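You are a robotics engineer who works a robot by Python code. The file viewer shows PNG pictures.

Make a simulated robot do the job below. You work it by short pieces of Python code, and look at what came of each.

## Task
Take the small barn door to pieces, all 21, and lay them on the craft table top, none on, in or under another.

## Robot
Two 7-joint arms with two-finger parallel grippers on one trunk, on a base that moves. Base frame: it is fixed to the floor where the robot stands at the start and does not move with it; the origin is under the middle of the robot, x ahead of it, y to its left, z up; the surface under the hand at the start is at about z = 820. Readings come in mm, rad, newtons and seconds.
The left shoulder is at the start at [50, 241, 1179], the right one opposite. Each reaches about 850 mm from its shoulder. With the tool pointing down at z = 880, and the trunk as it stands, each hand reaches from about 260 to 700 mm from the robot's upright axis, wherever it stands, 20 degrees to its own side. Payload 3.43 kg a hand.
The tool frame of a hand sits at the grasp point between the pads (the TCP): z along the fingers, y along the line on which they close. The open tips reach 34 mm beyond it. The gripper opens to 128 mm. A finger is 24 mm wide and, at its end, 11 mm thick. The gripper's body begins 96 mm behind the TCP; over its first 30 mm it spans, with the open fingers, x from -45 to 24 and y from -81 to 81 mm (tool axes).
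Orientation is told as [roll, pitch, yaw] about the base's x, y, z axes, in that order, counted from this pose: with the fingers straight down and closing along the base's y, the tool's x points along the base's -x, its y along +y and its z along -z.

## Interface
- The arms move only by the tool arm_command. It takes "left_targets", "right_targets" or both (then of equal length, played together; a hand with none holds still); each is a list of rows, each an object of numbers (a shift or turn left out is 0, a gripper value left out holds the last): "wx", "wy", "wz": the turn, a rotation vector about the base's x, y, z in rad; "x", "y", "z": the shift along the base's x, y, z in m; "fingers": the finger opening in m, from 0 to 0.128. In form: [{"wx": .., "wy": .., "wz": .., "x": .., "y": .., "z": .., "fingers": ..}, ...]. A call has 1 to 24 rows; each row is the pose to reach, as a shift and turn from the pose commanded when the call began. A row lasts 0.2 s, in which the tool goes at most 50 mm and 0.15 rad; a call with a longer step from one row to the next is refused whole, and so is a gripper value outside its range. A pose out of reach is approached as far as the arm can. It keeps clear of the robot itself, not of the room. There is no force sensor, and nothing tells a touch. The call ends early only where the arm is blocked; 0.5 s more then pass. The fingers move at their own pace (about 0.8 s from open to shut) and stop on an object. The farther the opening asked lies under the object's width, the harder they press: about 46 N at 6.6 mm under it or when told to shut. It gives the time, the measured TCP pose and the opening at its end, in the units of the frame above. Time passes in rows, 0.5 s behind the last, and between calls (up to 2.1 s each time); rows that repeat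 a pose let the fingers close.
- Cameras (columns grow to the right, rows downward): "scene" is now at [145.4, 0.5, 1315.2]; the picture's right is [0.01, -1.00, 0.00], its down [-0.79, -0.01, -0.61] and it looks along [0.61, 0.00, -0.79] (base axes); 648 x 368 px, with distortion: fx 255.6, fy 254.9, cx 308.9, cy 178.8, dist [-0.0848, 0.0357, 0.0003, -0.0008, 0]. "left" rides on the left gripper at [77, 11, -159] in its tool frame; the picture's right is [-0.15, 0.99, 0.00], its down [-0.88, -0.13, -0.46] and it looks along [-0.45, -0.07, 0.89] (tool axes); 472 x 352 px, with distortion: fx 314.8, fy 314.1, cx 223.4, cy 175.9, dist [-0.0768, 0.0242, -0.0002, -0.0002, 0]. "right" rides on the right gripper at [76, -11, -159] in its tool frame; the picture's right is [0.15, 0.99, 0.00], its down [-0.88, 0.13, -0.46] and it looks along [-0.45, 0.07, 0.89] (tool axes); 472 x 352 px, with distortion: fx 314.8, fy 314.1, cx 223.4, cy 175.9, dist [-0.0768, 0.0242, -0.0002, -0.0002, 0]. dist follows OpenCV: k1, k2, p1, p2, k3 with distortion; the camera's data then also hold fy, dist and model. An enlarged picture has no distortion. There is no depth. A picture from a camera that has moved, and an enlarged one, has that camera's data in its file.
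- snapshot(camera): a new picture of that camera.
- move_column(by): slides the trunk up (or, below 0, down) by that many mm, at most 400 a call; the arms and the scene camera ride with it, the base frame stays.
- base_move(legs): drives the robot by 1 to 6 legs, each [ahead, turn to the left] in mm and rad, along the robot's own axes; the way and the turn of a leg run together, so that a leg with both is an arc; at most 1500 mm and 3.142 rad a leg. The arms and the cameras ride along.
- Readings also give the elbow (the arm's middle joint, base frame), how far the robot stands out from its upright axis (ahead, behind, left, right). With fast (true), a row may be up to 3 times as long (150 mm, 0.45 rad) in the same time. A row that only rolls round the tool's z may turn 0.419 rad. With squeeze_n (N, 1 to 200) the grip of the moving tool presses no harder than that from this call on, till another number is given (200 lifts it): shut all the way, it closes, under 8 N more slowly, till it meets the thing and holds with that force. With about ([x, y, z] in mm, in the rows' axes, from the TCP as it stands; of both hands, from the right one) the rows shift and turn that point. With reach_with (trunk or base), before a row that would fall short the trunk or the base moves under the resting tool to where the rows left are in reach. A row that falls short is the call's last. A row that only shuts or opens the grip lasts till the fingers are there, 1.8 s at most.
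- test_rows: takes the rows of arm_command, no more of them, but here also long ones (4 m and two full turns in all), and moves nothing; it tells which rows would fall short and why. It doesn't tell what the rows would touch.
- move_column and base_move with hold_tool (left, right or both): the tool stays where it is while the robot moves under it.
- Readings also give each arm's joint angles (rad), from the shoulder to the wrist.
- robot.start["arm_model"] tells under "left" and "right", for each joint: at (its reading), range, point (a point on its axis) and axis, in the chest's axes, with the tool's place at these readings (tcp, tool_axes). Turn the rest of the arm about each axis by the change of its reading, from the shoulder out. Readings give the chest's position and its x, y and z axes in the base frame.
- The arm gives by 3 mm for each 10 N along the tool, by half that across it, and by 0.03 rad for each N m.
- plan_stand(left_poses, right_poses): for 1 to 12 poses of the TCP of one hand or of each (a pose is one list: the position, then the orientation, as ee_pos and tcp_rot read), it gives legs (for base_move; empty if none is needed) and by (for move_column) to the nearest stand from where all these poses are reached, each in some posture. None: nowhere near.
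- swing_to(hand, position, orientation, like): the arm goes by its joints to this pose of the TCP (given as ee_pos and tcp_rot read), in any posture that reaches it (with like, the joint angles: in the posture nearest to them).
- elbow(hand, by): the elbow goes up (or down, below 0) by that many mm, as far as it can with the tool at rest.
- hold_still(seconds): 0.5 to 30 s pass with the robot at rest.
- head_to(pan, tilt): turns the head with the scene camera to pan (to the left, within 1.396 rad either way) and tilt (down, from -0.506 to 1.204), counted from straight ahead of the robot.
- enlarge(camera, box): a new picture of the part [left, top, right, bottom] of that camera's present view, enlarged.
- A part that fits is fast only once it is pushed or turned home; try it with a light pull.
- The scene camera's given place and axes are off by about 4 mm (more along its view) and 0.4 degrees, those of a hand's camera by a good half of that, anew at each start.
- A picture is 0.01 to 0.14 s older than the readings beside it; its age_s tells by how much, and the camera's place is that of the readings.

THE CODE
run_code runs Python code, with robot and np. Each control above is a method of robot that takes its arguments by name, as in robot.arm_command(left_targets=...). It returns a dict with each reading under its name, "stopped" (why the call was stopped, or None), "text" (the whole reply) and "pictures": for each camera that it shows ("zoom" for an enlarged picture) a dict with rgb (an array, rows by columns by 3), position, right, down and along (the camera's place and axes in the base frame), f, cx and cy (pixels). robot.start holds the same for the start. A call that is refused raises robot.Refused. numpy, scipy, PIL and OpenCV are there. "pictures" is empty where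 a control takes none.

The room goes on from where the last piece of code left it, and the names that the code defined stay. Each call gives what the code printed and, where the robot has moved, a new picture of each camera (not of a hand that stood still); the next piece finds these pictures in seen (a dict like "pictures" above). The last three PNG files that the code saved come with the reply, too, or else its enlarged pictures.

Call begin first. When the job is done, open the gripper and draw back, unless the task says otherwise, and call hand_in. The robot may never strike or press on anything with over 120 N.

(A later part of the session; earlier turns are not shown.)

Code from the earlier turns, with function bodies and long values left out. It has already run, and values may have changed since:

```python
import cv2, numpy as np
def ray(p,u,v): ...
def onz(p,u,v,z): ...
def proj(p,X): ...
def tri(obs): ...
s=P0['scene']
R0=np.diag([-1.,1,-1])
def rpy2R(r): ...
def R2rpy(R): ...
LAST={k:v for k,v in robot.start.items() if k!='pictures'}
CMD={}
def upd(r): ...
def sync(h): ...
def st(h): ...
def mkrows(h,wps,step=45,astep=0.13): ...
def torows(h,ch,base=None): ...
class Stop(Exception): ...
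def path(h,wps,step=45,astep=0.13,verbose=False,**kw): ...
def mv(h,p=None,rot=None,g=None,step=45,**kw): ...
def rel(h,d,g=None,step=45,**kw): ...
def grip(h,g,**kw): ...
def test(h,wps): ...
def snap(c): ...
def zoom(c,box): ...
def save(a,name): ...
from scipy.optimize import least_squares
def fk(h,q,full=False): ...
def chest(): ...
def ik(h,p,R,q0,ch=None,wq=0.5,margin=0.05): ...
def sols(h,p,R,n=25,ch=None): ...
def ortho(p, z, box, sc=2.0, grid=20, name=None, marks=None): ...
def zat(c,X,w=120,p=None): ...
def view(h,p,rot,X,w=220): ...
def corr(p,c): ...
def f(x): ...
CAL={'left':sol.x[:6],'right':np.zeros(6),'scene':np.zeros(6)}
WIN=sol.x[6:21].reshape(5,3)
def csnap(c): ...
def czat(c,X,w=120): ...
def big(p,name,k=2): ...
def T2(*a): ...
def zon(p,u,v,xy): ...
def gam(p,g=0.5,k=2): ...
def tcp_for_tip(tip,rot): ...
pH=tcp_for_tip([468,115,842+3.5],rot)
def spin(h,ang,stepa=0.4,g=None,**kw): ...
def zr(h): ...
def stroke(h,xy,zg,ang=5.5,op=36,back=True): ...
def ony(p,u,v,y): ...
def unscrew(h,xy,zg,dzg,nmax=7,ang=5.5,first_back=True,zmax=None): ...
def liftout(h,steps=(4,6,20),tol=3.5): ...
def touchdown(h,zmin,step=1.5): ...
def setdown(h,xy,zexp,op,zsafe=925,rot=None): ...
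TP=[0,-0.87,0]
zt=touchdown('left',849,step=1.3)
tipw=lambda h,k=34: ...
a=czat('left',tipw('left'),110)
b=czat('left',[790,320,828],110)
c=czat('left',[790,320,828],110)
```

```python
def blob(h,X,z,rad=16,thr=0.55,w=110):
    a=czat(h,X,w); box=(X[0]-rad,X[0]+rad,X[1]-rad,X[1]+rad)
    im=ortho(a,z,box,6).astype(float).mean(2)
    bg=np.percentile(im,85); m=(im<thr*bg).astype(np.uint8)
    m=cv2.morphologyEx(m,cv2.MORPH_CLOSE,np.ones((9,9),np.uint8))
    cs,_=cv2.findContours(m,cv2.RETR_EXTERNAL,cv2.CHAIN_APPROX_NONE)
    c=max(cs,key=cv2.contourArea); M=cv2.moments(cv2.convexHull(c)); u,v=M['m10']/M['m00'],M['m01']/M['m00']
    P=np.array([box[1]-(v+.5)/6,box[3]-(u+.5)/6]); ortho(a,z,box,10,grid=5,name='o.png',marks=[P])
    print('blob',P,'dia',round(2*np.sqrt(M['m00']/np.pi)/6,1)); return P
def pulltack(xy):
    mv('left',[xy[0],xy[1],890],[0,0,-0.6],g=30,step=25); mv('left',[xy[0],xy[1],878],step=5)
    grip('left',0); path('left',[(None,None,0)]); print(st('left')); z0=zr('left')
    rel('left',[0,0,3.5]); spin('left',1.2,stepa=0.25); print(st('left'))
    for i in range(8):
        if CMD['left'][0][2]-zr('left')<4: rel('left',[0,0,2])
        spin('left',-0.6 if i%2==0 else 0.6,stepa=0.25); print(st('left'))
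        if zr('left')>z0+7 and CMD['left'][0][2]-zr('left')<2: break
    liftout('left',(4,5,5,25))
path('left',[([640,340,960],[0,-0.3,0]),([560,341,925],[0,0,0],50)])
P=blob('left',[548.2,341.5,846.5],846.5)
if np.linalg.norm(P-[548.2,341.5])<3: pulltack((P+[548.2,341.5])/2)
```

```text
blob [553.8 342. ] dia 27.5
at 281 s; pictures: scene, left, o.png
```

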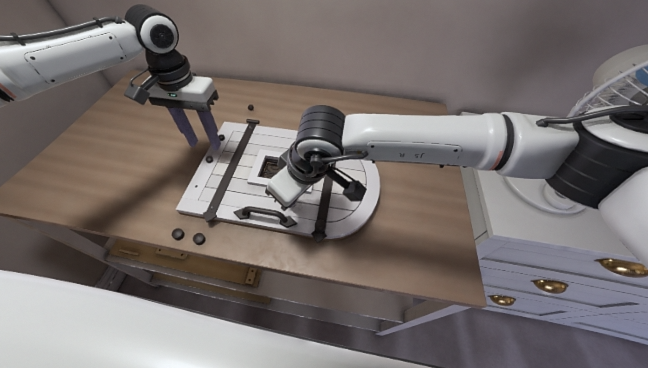

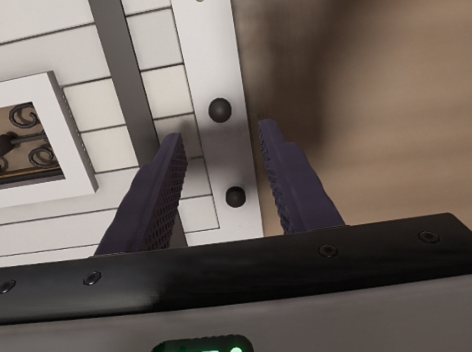

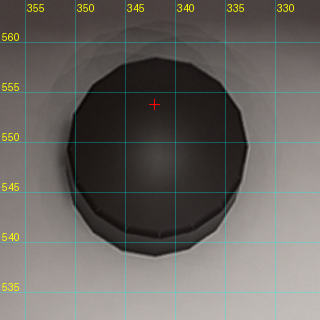

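```python
pulltack((548.4,341.7))
```

```text
left pos [547.7 342.2 878.5] rot [0.002, -0.003, -0.603] w 15.5 (cmd [548.4 341.7 878. ])
left pos [546.4 343.1 881.9] rot [-0.003, -0.001, 0.601] w 15.6 (cmd [548.4 341.7 881.5])
left pos [546.6 342.1 884.6] rot [-0.002, -0.001, -0.006] w 15.6 (cmd [548.4 341.7 883.5])
left pos [547.6 342.4 886.7] rot [0.002, -0.008, 0.599] w 15.6 (cmd [548.4 341.7 885.5])
lifted left pos [547.7 342.4 924.8] rot [-0.001, -0.002, 0.595] w 15.6 (cmd [548.4 341.7 924.5])
at 292 s; pictures: scene, left
```

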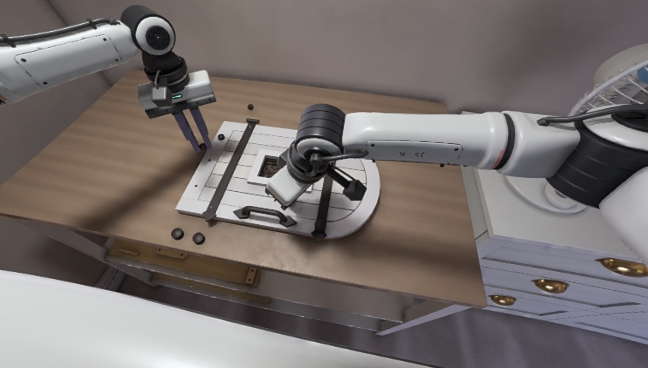

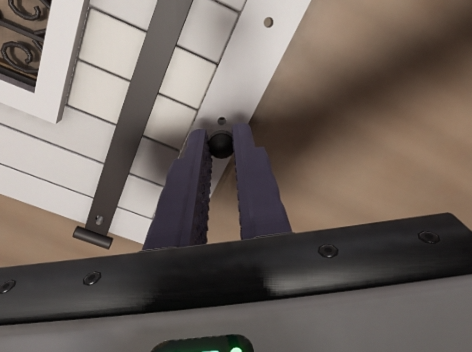

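```python
def laytack(y,name,x=770):
    path('left',[([640,340,960],[0,-0.3,0]),([x,y,930],TP)])
    mv('left',[x,y,866],step=20); mv('left',[x,y,855.5],step=5)
    zt=touchdown('left',849,step=1.3)
    mv('left',[x,y,max(CMD['left'][0][2],min(zt-0.5,CMD['left'][0][2]+2))],step=3)
    grip('left',21); path('left',[(None,None,21)]*5)
    rel('left',[0,0,1]); grip('left',34); path('left',[(None,None,34)]*4)
    rel('left',[0,0,25],step=8); mv('left',[x,y,925])
    save(snap('left')['rgb'],name)
laytack(262,'a1.png')
path('left',[([660,340,960],[0,-0.3,0]),([628.4,342.7,925],[0,0,0],30)])
pulltack((628.4,342.7))
```

```text
touch [(855.5, 856.7), (854.2, 854.5), (852.9, 853.8), (851.6, 852.9), (850.3, 852.7), (849.0, 851.2)]
left pos [627.8 342.1 877.6] rot [0.003, -0.004, -0.601] w 16.0 (cmd [628.4 342.7 878. ])
left pos [629.1 343.  881.3] rot [-0.002, -0.006, 0.6] w 16.0 (cmd [628.4 342.7 881.5])
left pos [628.5 342.1 884.5] rot [0.0, -0.011, 0.0] w 16.0 (cmd [628.4 342.7 883.5])
left pos [628.9 342.6 886.3] rot [0.003, -0.001, 0.602] w 16.1 (cmd [628.4 342.7 885.5])
lifted left pos [626.7 341.4 926.1] rot [0.002, 0.0, 0.596] w 16.1 (cmd [628.4 342.7 924.5])
at 319 s; pictures: scene, left, a1.png
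```

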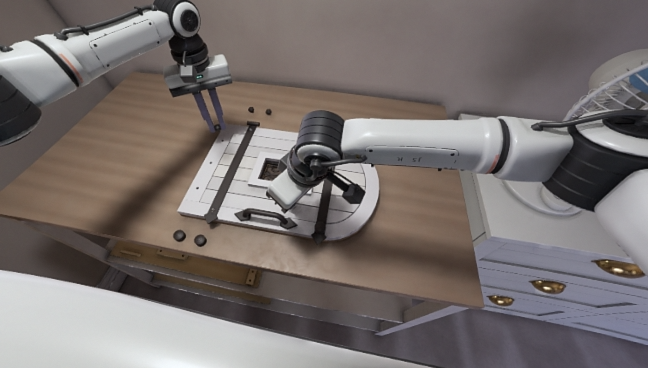

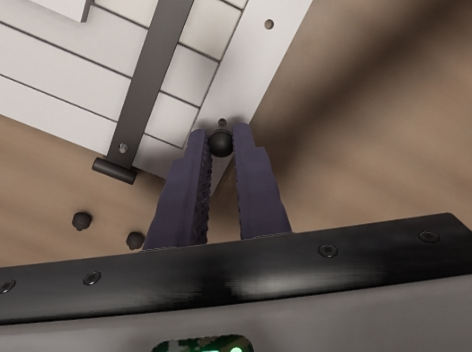

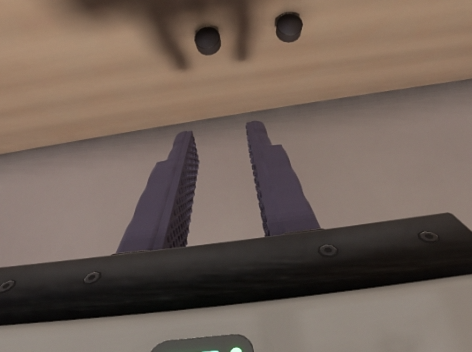

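```python
mv('right',pH+[0,0,8],step=6); mv('right',pH+[0,0,60]); mv('right',[430,-30,960],[0,0,0.3],verbose=True)
laytack(204,'a1.png')
path('left',[([640,340,980],[0,-0.3,0]),([520,380,980],[0,0,0])],verbose=True)
mv('right',[435,40,930],[0,0,0],g=60,verbose=True)
N3=czat('right',[421,40,855],110); save(gam(N3,0.6),'a2.png')
ortho(N3,860,(400,445,18,63),12,grid=5,name='o.png')
```

```text
right pos [428.3 -29.8 958.9] rot [-0.001, 0.001, 0.303] w 0.1 (cmd [430. -30. 960.])
touch [(855.5, 856.4), (854.2, 854.9), (852.9, 852.4), (851.6, 852.7), (850.3, 851.7), (849.0, 851.7)]
left pos [520.2 379.6 980.1] rot [0.001, -0.003, -0.005] w 33.6 (cmd [520. 380. 980.])
right pos [436.4  40.3 928.8] rot [0.001, 0.001, 0.0] w 60.3 (cmd [435.  40. 930.])
at 341 s; pictures: scene, right, left, a1.png, a2.png, o.png
```

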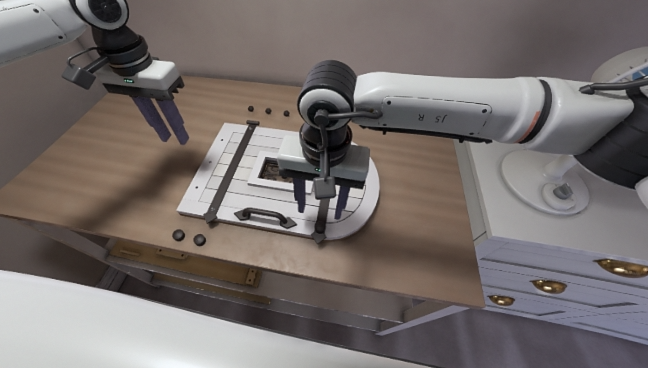

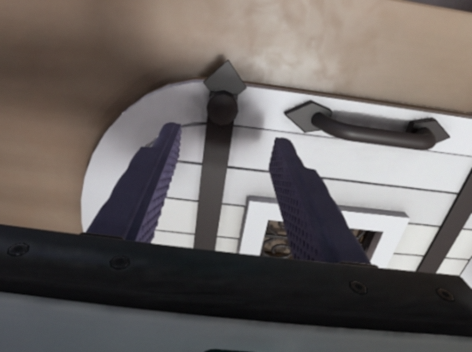

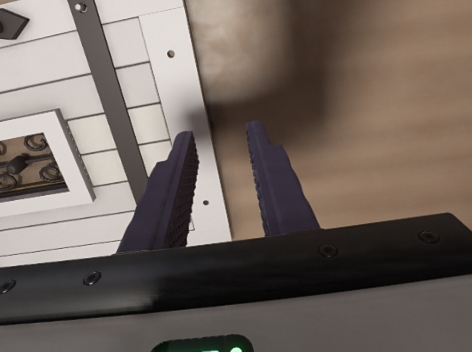

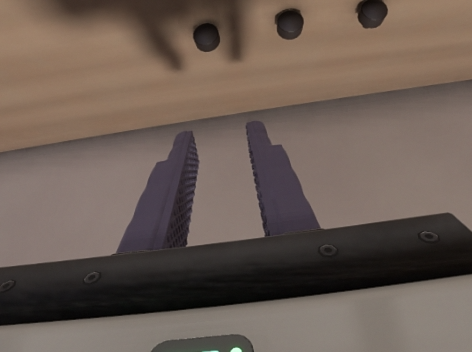

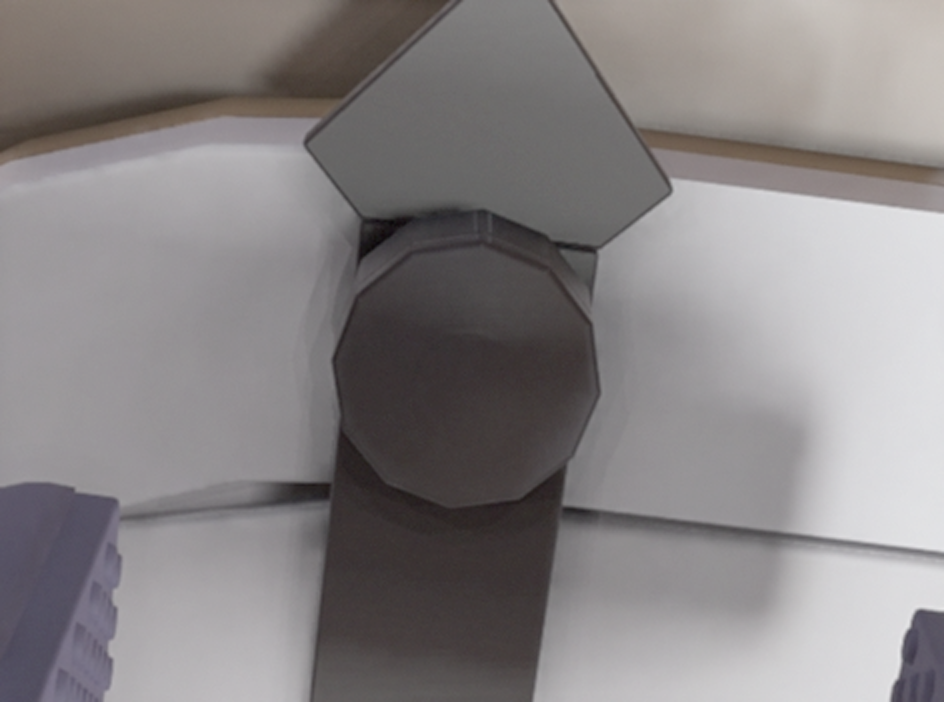

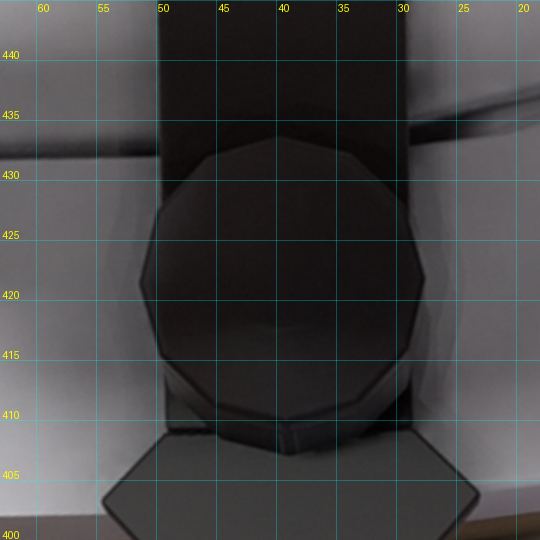

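```python
mv('right',[560,60,940],[0,0,0],g=128); path('right',[(None,None,128)]*2)
pe=np.array(LAST['right_ee_pos']);Re=rpy2R(LAST['right_tcp_rot'])
ZFr=zoom('right',[100,60,360,254]); tipsR=np.array([pe+Re@np.array([x,y,34]) for y in (-64,64) for x in (12,-12)])
print(proj(ZFr,tipsR)*2)
save(gam(ZFr,0.7),'a1.png')
```

```text
[[ 95.  204.8]
 [ 94.4 328.8]
 [792.7 304.4]
 [757.2 418.3]]
at 343 s; pictures: scene, right, a1.png
```

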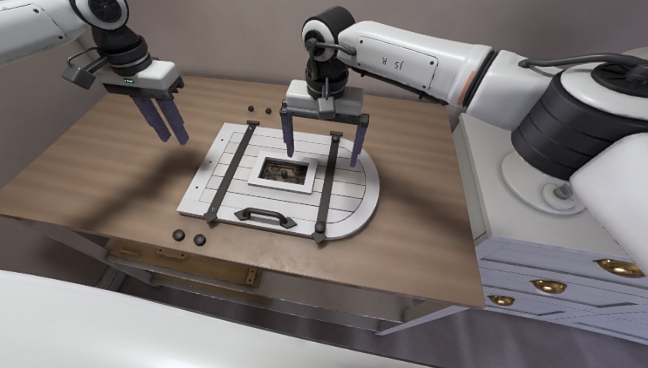

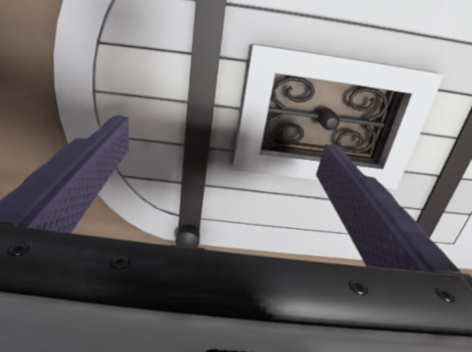

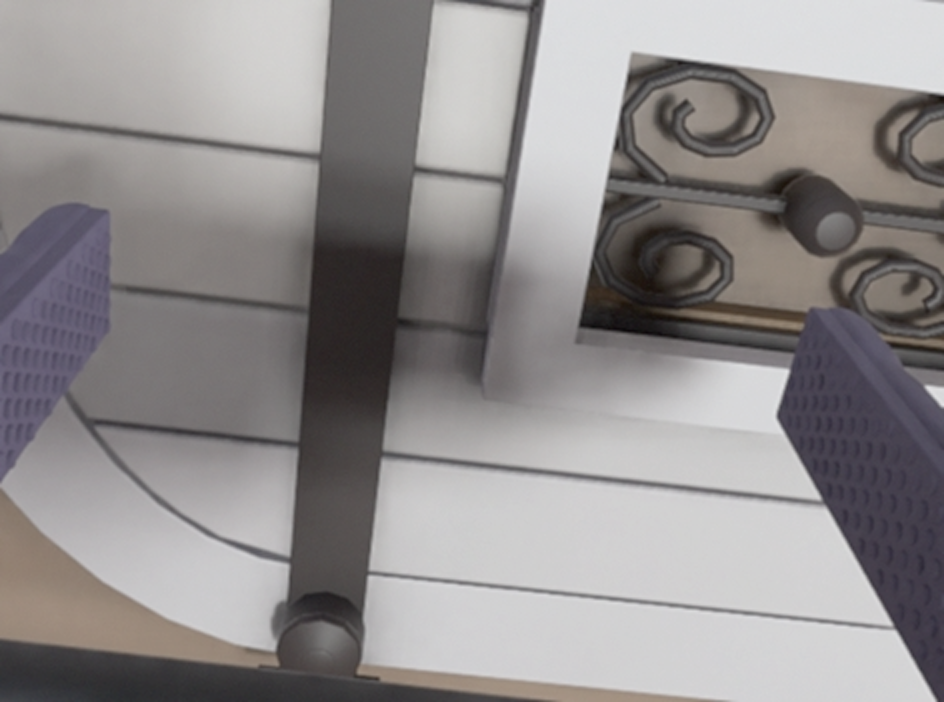

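```python
uvR=np.array([(108,211),(109,331),(812,309),(777,417)])/2
def f(x):
    c=x[:6];nz=x[6:]
    return np.r_[c[:3]/2.5,c[3:]/0.004,nz[:3]/1.0,nz[3:]/0.002,(proj(corr(ZFr,c),tipsR)-uvR).ravel()/1.5,(proj(corr(ZFr,c+nz),WIN[[0,3,4]])-np.array([(633,52),(577,344),(836,231)])/2).ravel()/1.0]
so=least_squares(f,np.zeros(12),x_scale=([1]*3+[.002]*3)*2); print(so.x*([1]*3+[1000]*3+[1]*3+[1000]*3),so.cost)
CAL['right']=so.x[:6]
print(onz(corr(N3,CAL['right']),467/2,376/2,859.5))
print(onz(corr(ZFr,CAL['right']),320/2,657/2,859.5))
print(test('right',[([421,43,930],[0,0,0]),([421,43,883],None)]))
print(test('right',[([683,46,930],[0,0,0]),([683,46,889],None)]))
print(test('left',[([683,46,930],[0,0,0]),([683,46,889],None)]))
print(LAST['chest position'],LAST['right_joint angles'])
```

```text
[-2.5 -0.7  1.5  0.3 -2.7  2.2 -0.4 -0.7  0.2  0.7 -0.6  0. ] 3.9941510532584124
[421.7  36.5 859.5]
[683.6  40.1 859.5]
every row is in reach
right hand would fall short: row 1, 2 (row 1: the arm would meet the robot's body; short by 58.0 mm and 0.0 rad; no clear posture reaches the last pose from here; it does with the base 100.0 mm ahead and 0.0 to the left and the trunk moved by -150.0; it does with the tool turned by [0.367, -0.367, 0.0] rad about the base axes; with reach_with the robot looks for a place from which the rows are in reach)
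left hand would fall short: row 1, 2 (row 1: the arm would meet the other arm; short by 31.0 mm and 0.0 rad; no clear posture reaches the last pose from here; it does with the base 200.0 mm ahead and 0.0 to the left and the trunk moved by -300.0; it does with the tool turned by [-0.192, -0.192, 0.0] rad about the base axes; with reach_with the robot looks for a place from which the rows are in reach)
[48.3, 0.4, 1205.5] [1.539, -0.08, -1.625, 1.009, -1.567, 1.511, -2.051]
at 343 s; pictures: scene
```

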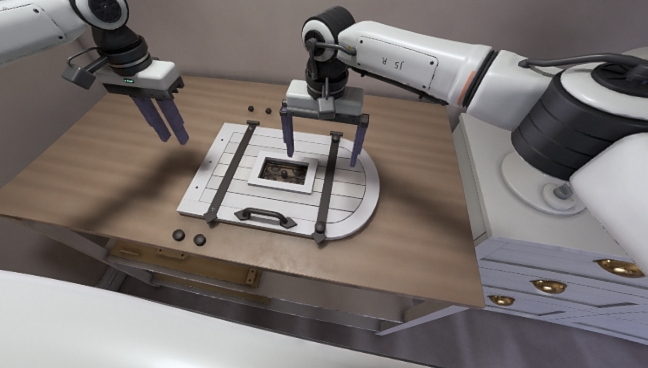

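```python
mv('right',[421.5,37,925],[0,0,0],g=36,verbose=True)
q7=LAST['right_joint angles'][6]; print(q7)
spin('right',-(2.7-q7)); mv('right',[421.5,37,895],step=20); mv('right',[421.5,37,883.5],step=6,verbose=True); print(LAST['right_joint angles'])
print(unscrew('right',(421.5,37),883.5,0.9,nmax=7,first_back=False))
```

```text
right pos [420.8  36.6 924.8] rot [0.002, -0.003, -0.001] w 35.6 (cmd [421.5  37.  925. ])
-1.545
right pos [421.1  36.2 882.4] rot [-0.005, 0.002, 2.044] w 35.6 (cmd [421.5  37.  883.5])
[1.356, 0.134, -1.621, 1.693, -1.796, 1.52, 2.669]
grip w 22.8 z0 881.7 after 883.4 pull 883.4 xy [421.3, 35.0] w 22.8 q7 -2.803
grip w 22.6 z0 883.1 after 883.8 pull 883.8 xy [420.6, 35.9] w 22.6 q7 -2.803
grip w 22.8 z0 884.9 after 886.0 pull 886.0 xy [420.6, 36.0] w 22.8 q7 -2.808
grip w 22.8 z0 886.6 after 885.9 pull 885.9 xy [421.3, 35.1] w 22.8 q7 -2.81
grip w 22.8 z0 886.2 after 887.6 pull 889.6 xy [421.9, 35.4] w 22.8 q7 -2.808
free after 5 right pos [423.   36.5 892.5] rot [-0.001, -0.003, 1.257] w 22.8 (cmd [421.5  37.  893.6])
(True, 887.0999999999999)
at 396 s; pictures: scene, right
```

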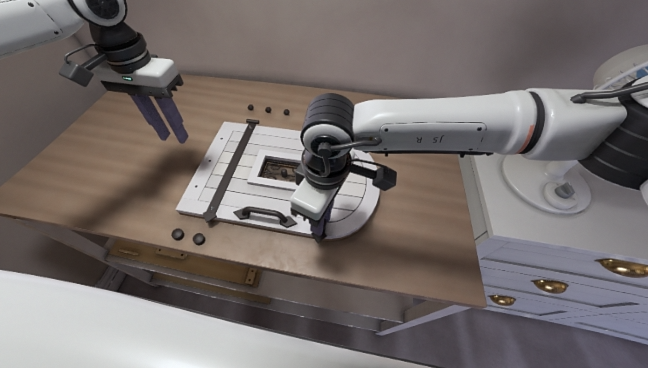

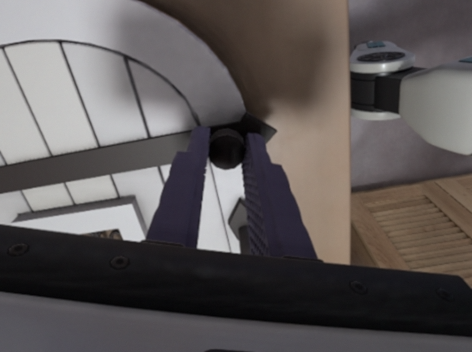

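```python
liftout('right'); spin('right',-1.257)
setdown('right',(358,-20),855.5,38)
mv('right',[400,-200,980],[0,0,0],verbose=True)
print(test('left',[([600,200,960],[0,0,0]),([683.3,40.5,925],[0,0,0]),([683.3,40.5,889],None)]))
print(test('left',[([600,200,960],[0,0,0]),([683.3,40.5,900],[0,0,0]),([683.3,40.5,889],None)]))
print(LAST['chest position'])
for dz in (0,-30,-60,-90,-120):
    c,C_=chest(); print(dz,ik('left',[683.3,40.5,890],R0,np.array([1.41,-0.12,-1.6,0.45,1.52,-1.42,0.58]),ch=(c+[0,0,dz],C_),margin=0.01))
```

```text
lifted right pos [421.6  37.7 921.7] rot [0.001, -0.003, 1.256] w 22.8 (cmd [421.5  37.  923.6])
touch [(859.5, 857.3), (858.0, 856.9), (856.5, 856.0), (855.0, 854.6), (853.5, 854.6), (852.0, 854.6)]
right pos [ 399.9 -199.8  979.2] rot [0.005, 0.002, 0.002] w 37.7 (cmd [ 400. -200.  980.])
left hand would fall short: row 2, 3 (row 2: the arm is stretched; short by 10.0 mm and 0.0 rad; no clear posture reaches the last pose from here; it does with the base 100.0 mm ahead and 0.0 to the left; it does with the tool turned by [0.0, -0.262, 0.0] rad about the base axes; with reach_with the robot looks for a place from which the rows are in reach)
left hand would fall short: row 2, 3 (row 2: the arm is stretched; short by 13.0 mm and 0.0 rad; no clear posture reaches the last pose from here; it does with the base 100.0 mm ahead and 0.0 to the left; it does with the tool turned by [0.0, -0.262, 0.0] rad about the base axes; with reach_with the robot looks for a place from which the rows are in reach)
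[48.4, 0.3, 1206.9]
0 (array([ 1.4, -0.3, -1.5,  0.1,  1.5, -1.4,  0.4]), np.float64(9.897341277067147))
-30 (array([ 1.5, -0.3, -1.5,  0.1,  1.4, -1.5,  0.4]), np.float64(7.374740036684182))
-60 (array([ 1.5, -0.3, -1.4,  0.1,  1.4, -1.5,  0.4]), np.float64(6.0001618552141105))
-90 (array([ 1.6, -0.3, -1.3,  0.1,  1.3, -1.6,  0.4]), np.float64(5.774331078244797))
-120 (array([ 1.6, -0.3, -1.3,  0.1,  1.3, -1.6,  0.4]), np.float64(6.696948391331124))
at 409 s; pictures: scene, right
```

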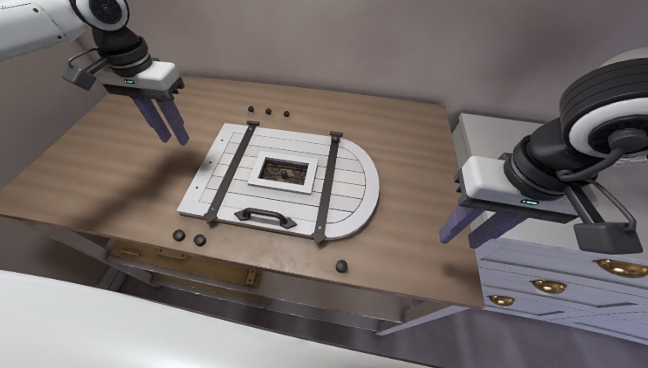

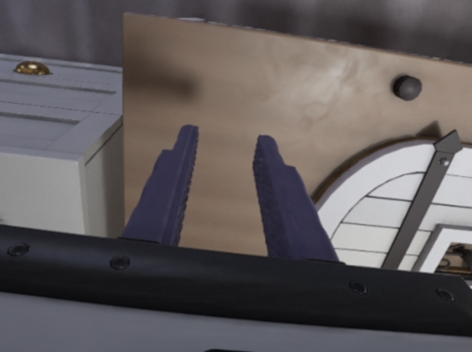

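```python
mv('right',[380,-150,1000])
r=upd(robot.base_move(legs=[[0,-0.25]])); print(r['text']); sync('left'); sync('right')
print(test('left',[([600,200,960],[0,0,0]),([683.3,40.5,925],[0,0,0]),([683.3,40.5,889],None)]))
```

```text
time: 411.5
left_ee_pos: [597.9, 253.6, 978.2]
left_tcp_rot: [0.005, -0.002, -0.249]
left_gripper_width: 33.6
left_joint angles: [1.536, 1.124, -1.496, 1.653, 1.555, -1.614, 0.522]
left_elbow: [369.6, 447.6, 1201.9]
right_ee_pos: [334.0, -227.5, 998.6]
right_tcp_rot: [0.0, 0.003, -0.244]
right_gripper_width: 37.7
right_joint angles: [1.78, 0.785, -1.684, 2.253, -1.429, 1.506, -1.688]
right_elbow: [209.4, -499.8, 1253.2]
trunk travel left (down, up): [-377.0, 24.0]
robot x, y, heading: [50.5, -1.1, -0.245]
stands out: [518.0, 280.0, 574.0, 508.0]
chest position: [47.3, 0.0, 1206.5]
chest axes: [[0.9701, -0.2425, 0.0], [0.2425, 0.9701, 0.0002], [0.0, -0.0002, 1.0]]
head pan, tilt: [0.202, 0.949]
every row is in reach
at 412 s; pictures: scene, right, left
```

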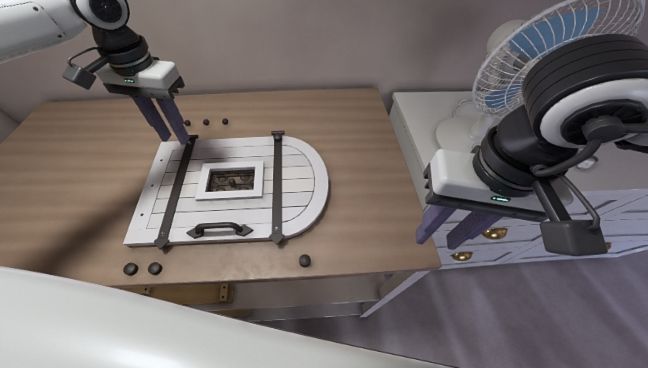

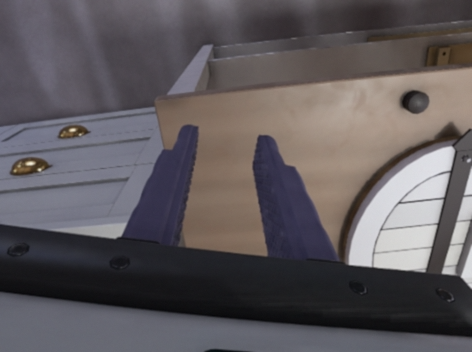

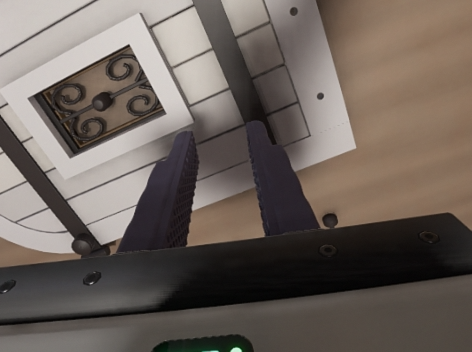

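```python
path('left',[([640,130,960],[0,0,0],44),([683.3,40.5,915],[0,0,0])],verbose=True); print(LAST['left_joint angles'])
N4=czat('left',[683,40,857],100)
ortho(N4,859.3,(660,710,18,63),12,grid=5,name='o.png')
```

```text
left pos [682.8  39.1 915.2] rot [0.001, 0.004, -0.003] w 43.8 (cmd [683.3  40.5 915. ])
[1.443, 0.372, -1.522, 0.941, 1.475, -1.506, 0.812]
at 413 s; pictures: scene, left, o.png
```

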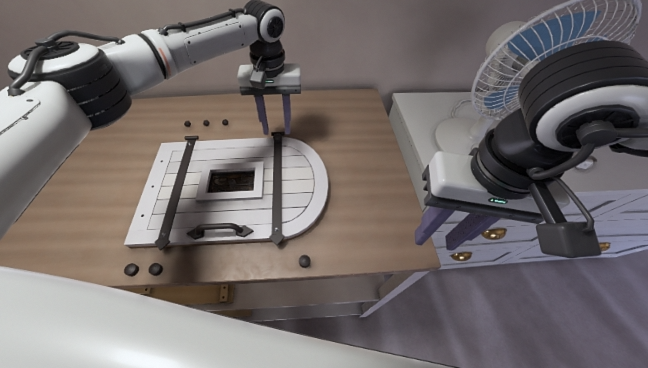

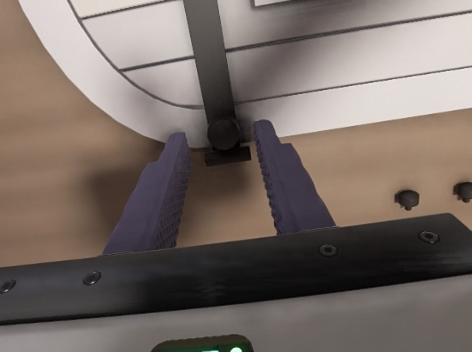

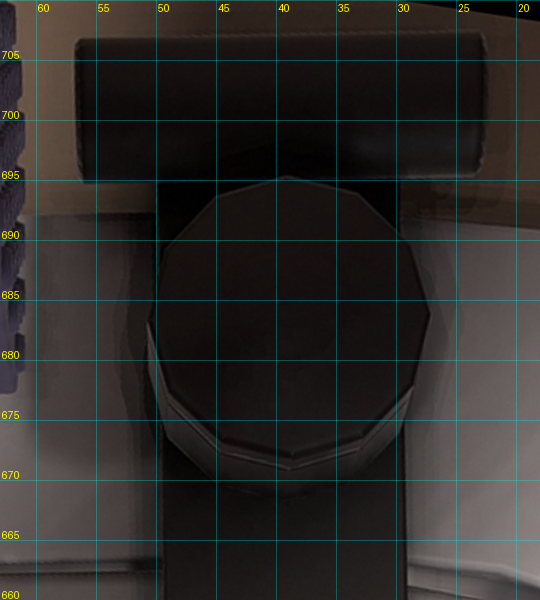

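```python
xy=(683.5,39.6)
mv('left',[*xy,915],g=36)
spin('left',-(2.7+LAST['left_joint angles'][6])); mv('left',[*xy,889.5],step=7,verbose=True); print(LAST['left_joint angles'])
print(unscrew('left',xy,889.3,0.3,nmax=8,first_back=False))
```

```text
left pos [684.2  37.5 891.1] rot [0.001, -0.003, 2.774] w 36.2 (cmd [683.5  39.6 889.5])
[1.433, 0.367, -1.571, 0.922, 1.501, -1.454, -2.705]
grip w 22.6 z0 891.3 after 892.8 pull 892.8 xy [683.2, 38.9] w 22.6 q7 2.794
grip w 22.5 z0 890.8 after 891.9 pull 891.9 xy [684.5, 40.2] w 22.5 q7 2.794
grip w 22.7 z0 891.5 after 892.5 pull 892.5 xy [682.9, 40.6] w 22.7 q7 2.8
grip w 22.6 z0 891.7 after 893.8 pull 893.8 xy [683.4, 38.7] w 22.6 q7 2.794
grip w 22.8 z0 891.3 after 893.8 pull 894.0 xy [683.1, 39.6] w 22.7 q7 2.8
free after 5 left pos [683.7  39.9 898.5] rot [-0.001, 0.0, 1.991] w 22.7 (cmd [683.5  39.6 897. ])
(True, 890.4999999999998)
at 465 s; pictures: scene, left
```

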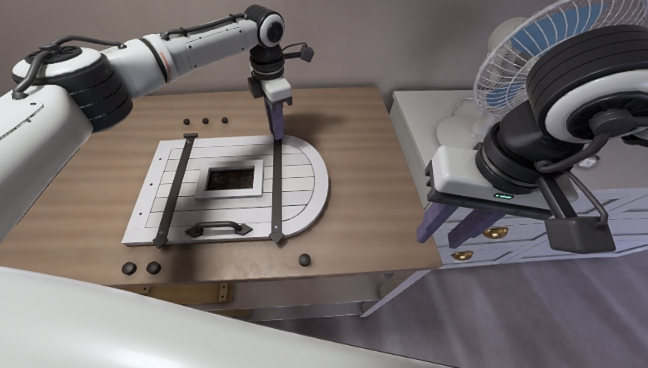

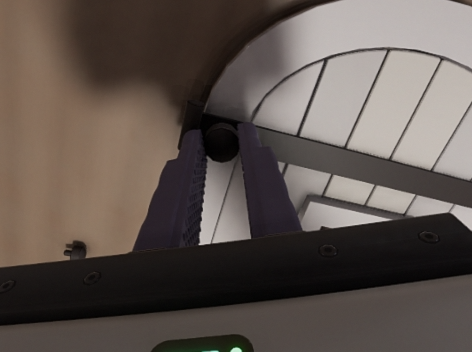

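```python
liftout('left'); spin('left',-1.99)
mv('left',[560,130,960],[0,0,-0.25])
r=upd(robot.base_move(legs=[[0,0.245]])); print(r['stopped'],r['robot x, y, heading']); sync('left'); sync('right')
print(st('left'),st('right'))
print(test('left',[([352,235,925],[0,0,0]),([352,235,855],None)]))
setdown('left',(352,235),860,38,zsafe=930,rot=[0,0,0])
```

```text
lifted left pos [683.5  38.7 928.6] rot [-0.001, 0.0, 1.991] w 22.7 (cmd [683.5  39.6 927. ])
None [46.6, 1.7, -0.002]
left pos [513.1 248.7 961.3] rot [-0.003, 0.005, -0.005] w 22.7 (cmd [513.1 248.7 961.3]) right pos [ 380.8 -151.7  999.7] rot [0.0, 0.002, -0.002] w 37.7 (cmd [ 380.8 -151.7  999.7])
every row is in reach
touch [(864.0, 863.3), (862.5, 861.4), (861.0, 861.2), (859.5, 861.1)]
at 479 s; pictures: scene, right, left
```

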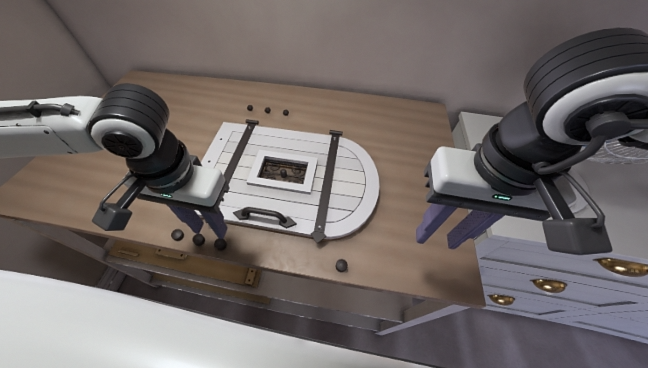

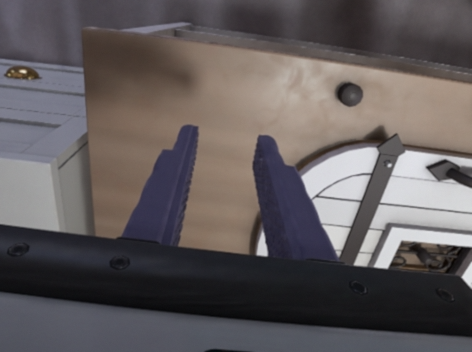

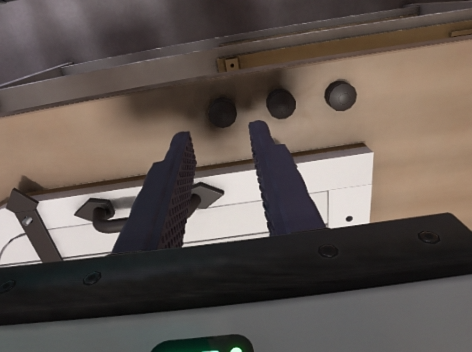

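```python
mv('left',[430,400,980],[0,0,0])
print(test('right',[([520,-80,1030],[0,-0.9,-1.2])]))
mv('right',[520,-80,1030],[0,-0.9,-1.2],g=128,verbose=True)
upd(robot.head_to(pan=-0.5,tilt=0.6))
F1=csnap('right'); F2=snap('scene'); big(F1,'a1.png'); big(F2,'a2.png')
```

```text
every row is in reach
right pos [ 519.4  -78.5 1030.1] rot [-0.005, -0.897, -1.2] w 128.0 (cmd [ 520.  -80. 1030.])
at 486 s; pictures: scene, right, left, a1.png, a2.png
```

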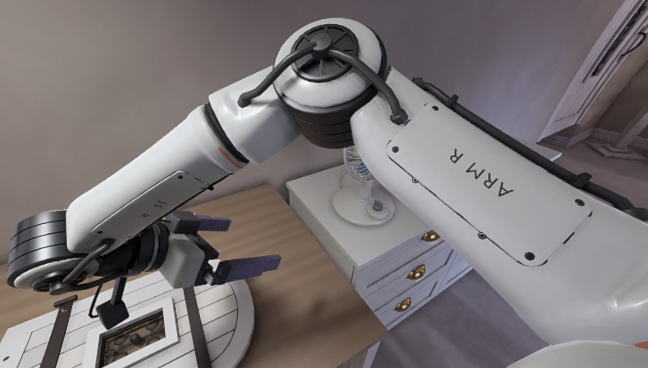

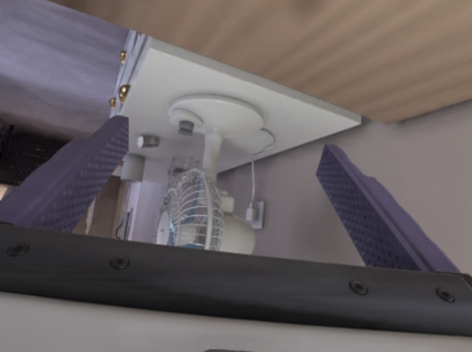

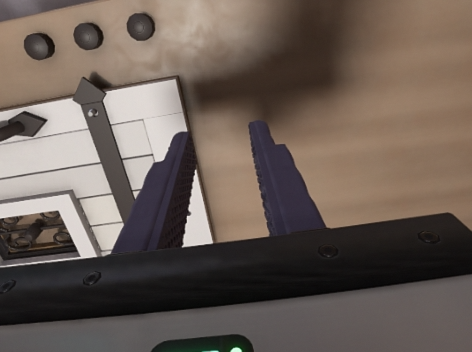

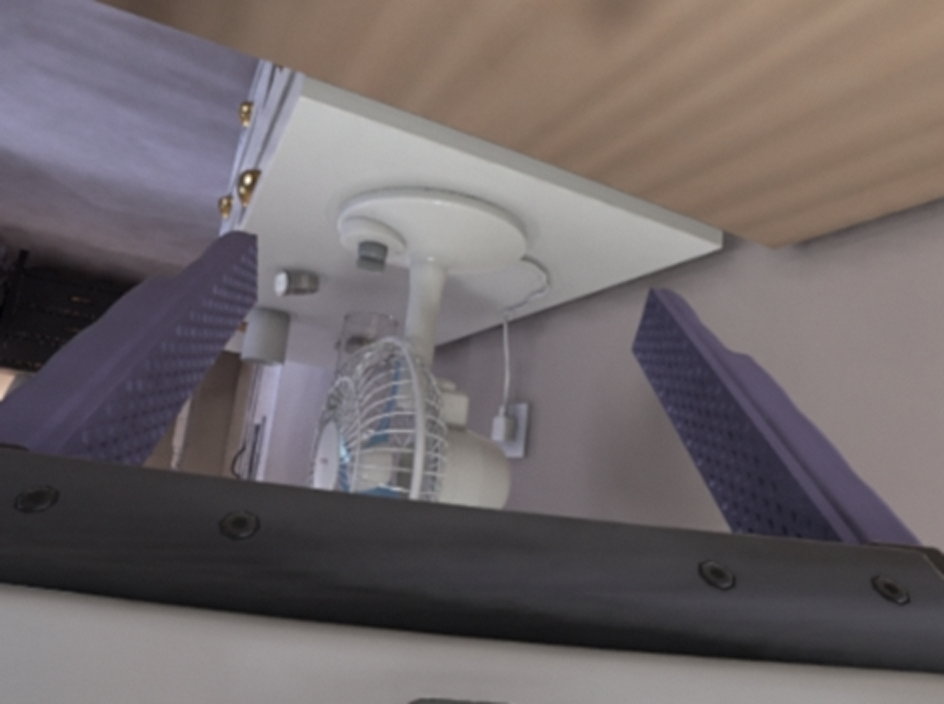

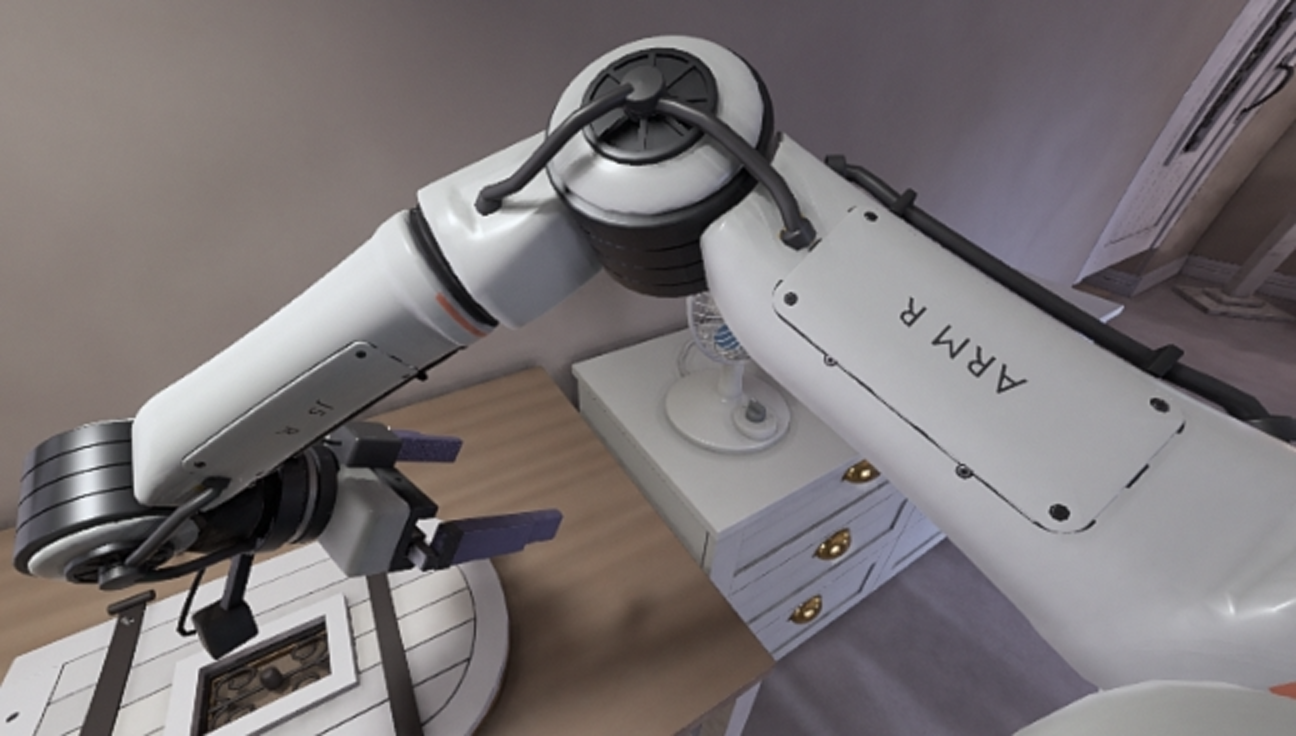

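```python
print('hub',tri([(F1,325/2,460/2),(s,576,73)]))
print('rim left',tri([(F1,420/2,455/2),(s,497,68)]))
print('knob',tri([(F1,371/2,262/2),(s,506,144),(F2,757/2,410/2)]))
print('dresser corner',tri([(F1,302/2,95/2),(s,453,193),(F2,720/2,533/2)]))
print('table br',tri([(F1,772/2,247/2),(s,393,85),(F2,540/2,366/2)]))
upd(robot.head_to(pan=0.1,tilt=0.95))
mv('right',[560,38,930],[0,0,0],g=50,verbose=True)
a=czat('right',[560,38,844],220); ortho(a,846,(500,620,-10,100),6,grid=10,name='o.png')
```

```text
hub (array([ 610.5, -527.5, 1061.6]), [1.0, 1.0])
rim left (array([ 650.9, -395.3, 1049.4]), [1.5, 1.5])
knob (array([ 624.1, -524.6,  853. ]), [3.8, 2.3, 1.5])
dresser corner (array([ 502.2, -363.3,  795.3]), [2.7, 2.4, 2.4])
table br (array([ 934.1, -286. ,  823.8]), [1.3, 0.7, 0.5])
right pos [560.5  38.3 930.3] rot [0.002, 0.005, 0.003] w 49.9 (cmd [560.  38. 930.])
at 490 s; pictures: scene, right, o.png
```

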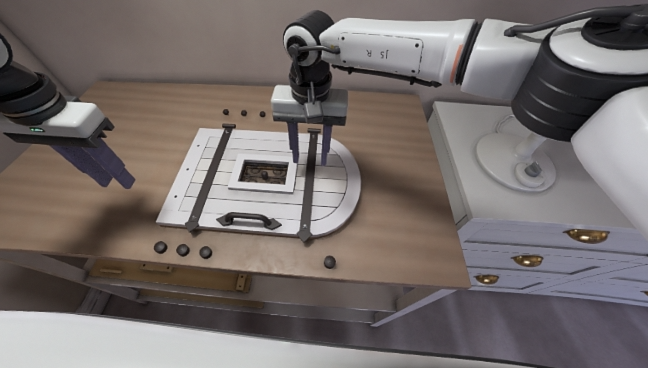

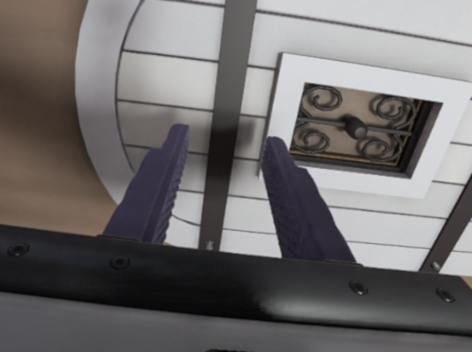

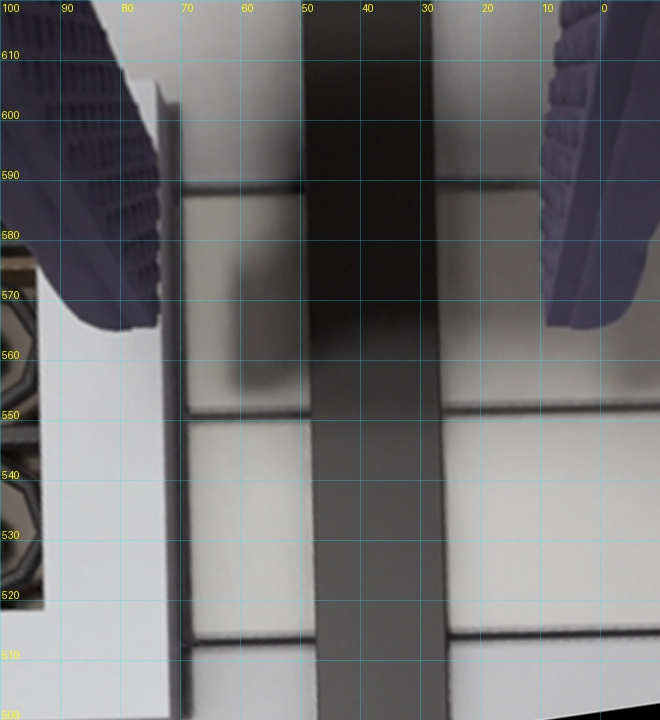

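```python
mv('right',[561,38,890],[0,0,0.014],g=32,step=20); mv('right',[561,38,881],step=5,verbose=True)
zt=touchdown('right',872,step=1.3)
mv('right',[561,38,CMD['right'][0][2]+2.0],step=3,verbose=True)
```

```text
right pos [560.3  37.9 881.2] rot [0.003, -0.001, 0.013] w 32.0 (cmd [561.  38. 881.])
touch [(881.0, 881.2), (879.7, 879.9), (878.4, 879.4), (877.1, 877.7), (875.8, 877.6), (874.5, 877.5)]
right pos [562.3  37.4 877.5] rot [0.0, -0.001, 0.013] w 32.0 (cmd [561.   38.  876.5])
at 494 s; pictures: scene, right
```

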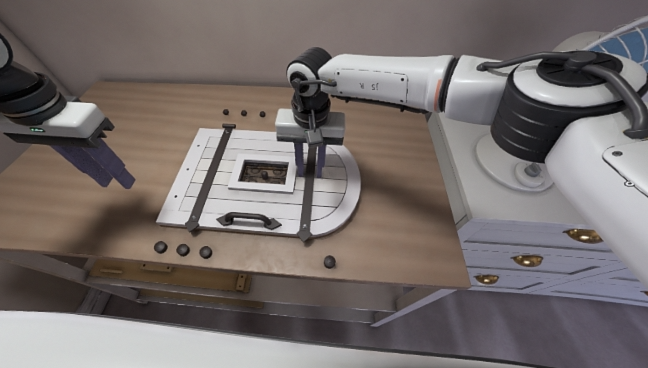

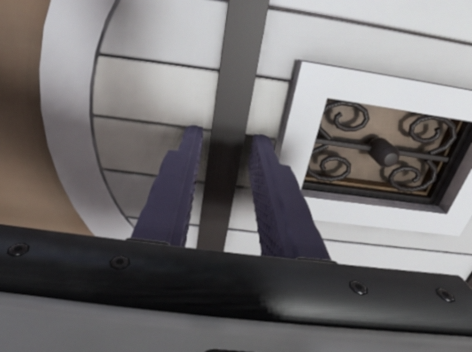

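```python
mv('right',[561,38,877.2],step=3)
grip('right',0); path('right',[(None,None,0)]); print(st('right'))
for dz in (2,2,3,4):
    rel('right',[0,0,dz],step=2); print(st('right'))
    if CMD['right'][0][2]-zr('right')>4: break
z=zoom('scene',[240,110,390,255])
```

```text
right pos [562.3  37.4 877.7] rot [-0.001, 0.002, 0.01] w 21.7 (cmd [561.   38.  877.2])
right pos [560.8  37.8 877.5] rot [-0.001, 0.002, 0.01] w 21.7 (cmd [561.   38.  879.2])
right pos [559.9  37.4 879.7] rot [-0.003, 0.002, 0.01] w 21.7 (cmd [561.   38.  881.2])
right pos [561.3  37.5 882.1] rot [-0.001, 0.002, 0.01] w 21.7 (cmd [561.   38.  884.2])
right pos [560.7  37.4 888.8] rot [-0.001, 0.002, 0.01] w 21.7 (cmd [561.   38.  888.2])
at 498 s; pictures: scene, right, 695_zoom.png
```

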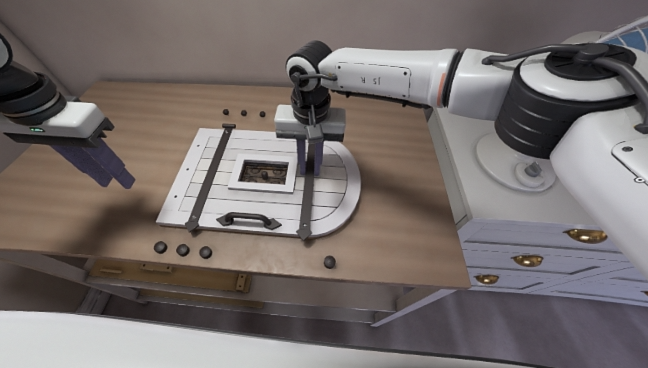

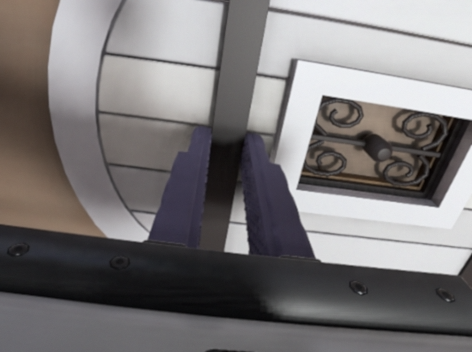

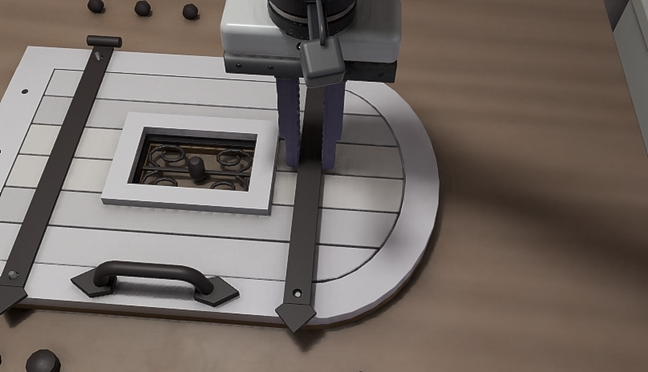

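```python
liftout('right',(8,25))
print(test('right',[([660,-248,920],[0,0,0]),([660,-248,852],None)]))
mv('right',[600,-248,920],[0,0,0],step=30); mv('right',[660,-248,920],step=30,verbose=True); print(LAST['right_elbow'])
mv('right',[660,-248,868],step=18,verbose=True)
```

```text
lifted right pos [561.3  36.9 920.4] rot [-0.001, 0.002, 0.01] w 21.7 (cmd [561.   38.  921.2])
every row is in reach
right pos [ 659.7 -247.3  918.6] rot [-0.003, 0.0, -0.003] w 21.7 (cmd [ 660. -248.  920.])
[386.3, -361.9, 1205.9]
right pos [ 661.1 -247.5  866. ] rot [-0.001, -0.002, -0.003] w 21.7 (cmd [ 660. -248.  868.])
at 504 s; pictures: scene, right
```

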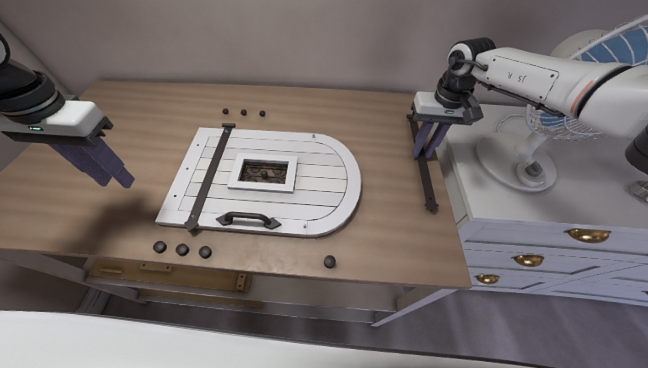

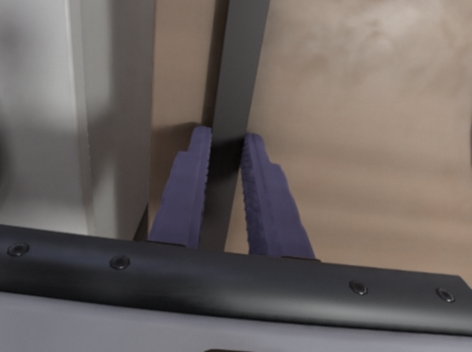

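```python
def release(h,zexp,op,zsafe=925,below=5):
    xy=CMD[h][0][:2].copy()
    mv(h,[*xy,zexp+4],step=5)
    zt=touchdown(h,zexp-below)
    mv(h,[*xy,max(CMD[h][0][2],min(zt,CMD[h][0][2]+3))],step=3); grip(h,op); path(h,[(None,None,op)])
    rel(h,[0,0,22],step=11); mv(h,[*xy,zsafe])
release('right',854.5,34)
mv('right',[450,-200,980],g=60)
mv('left',[450,160,940],[0,0,0],g=128,verbose=True)
H1=czat('left',[420,154,850],230); big(H1,'a1.png')
ortho(H1,846,(380,470,70,240),6,grid=10,name='o.png')
```

```text
touch [(858.5, 857.8), (857.0, 857.1), (855.5, 854.4), (854.0, 853.7), (852.5, 853.7)]
left pos [449.8 160.8 939.2] rot [0.005, 0.0, 0.005] w 128.0 (cmd [450. 160. 940.])
at 514 s; pictures: scene, right, left, a1.png, o.png
```

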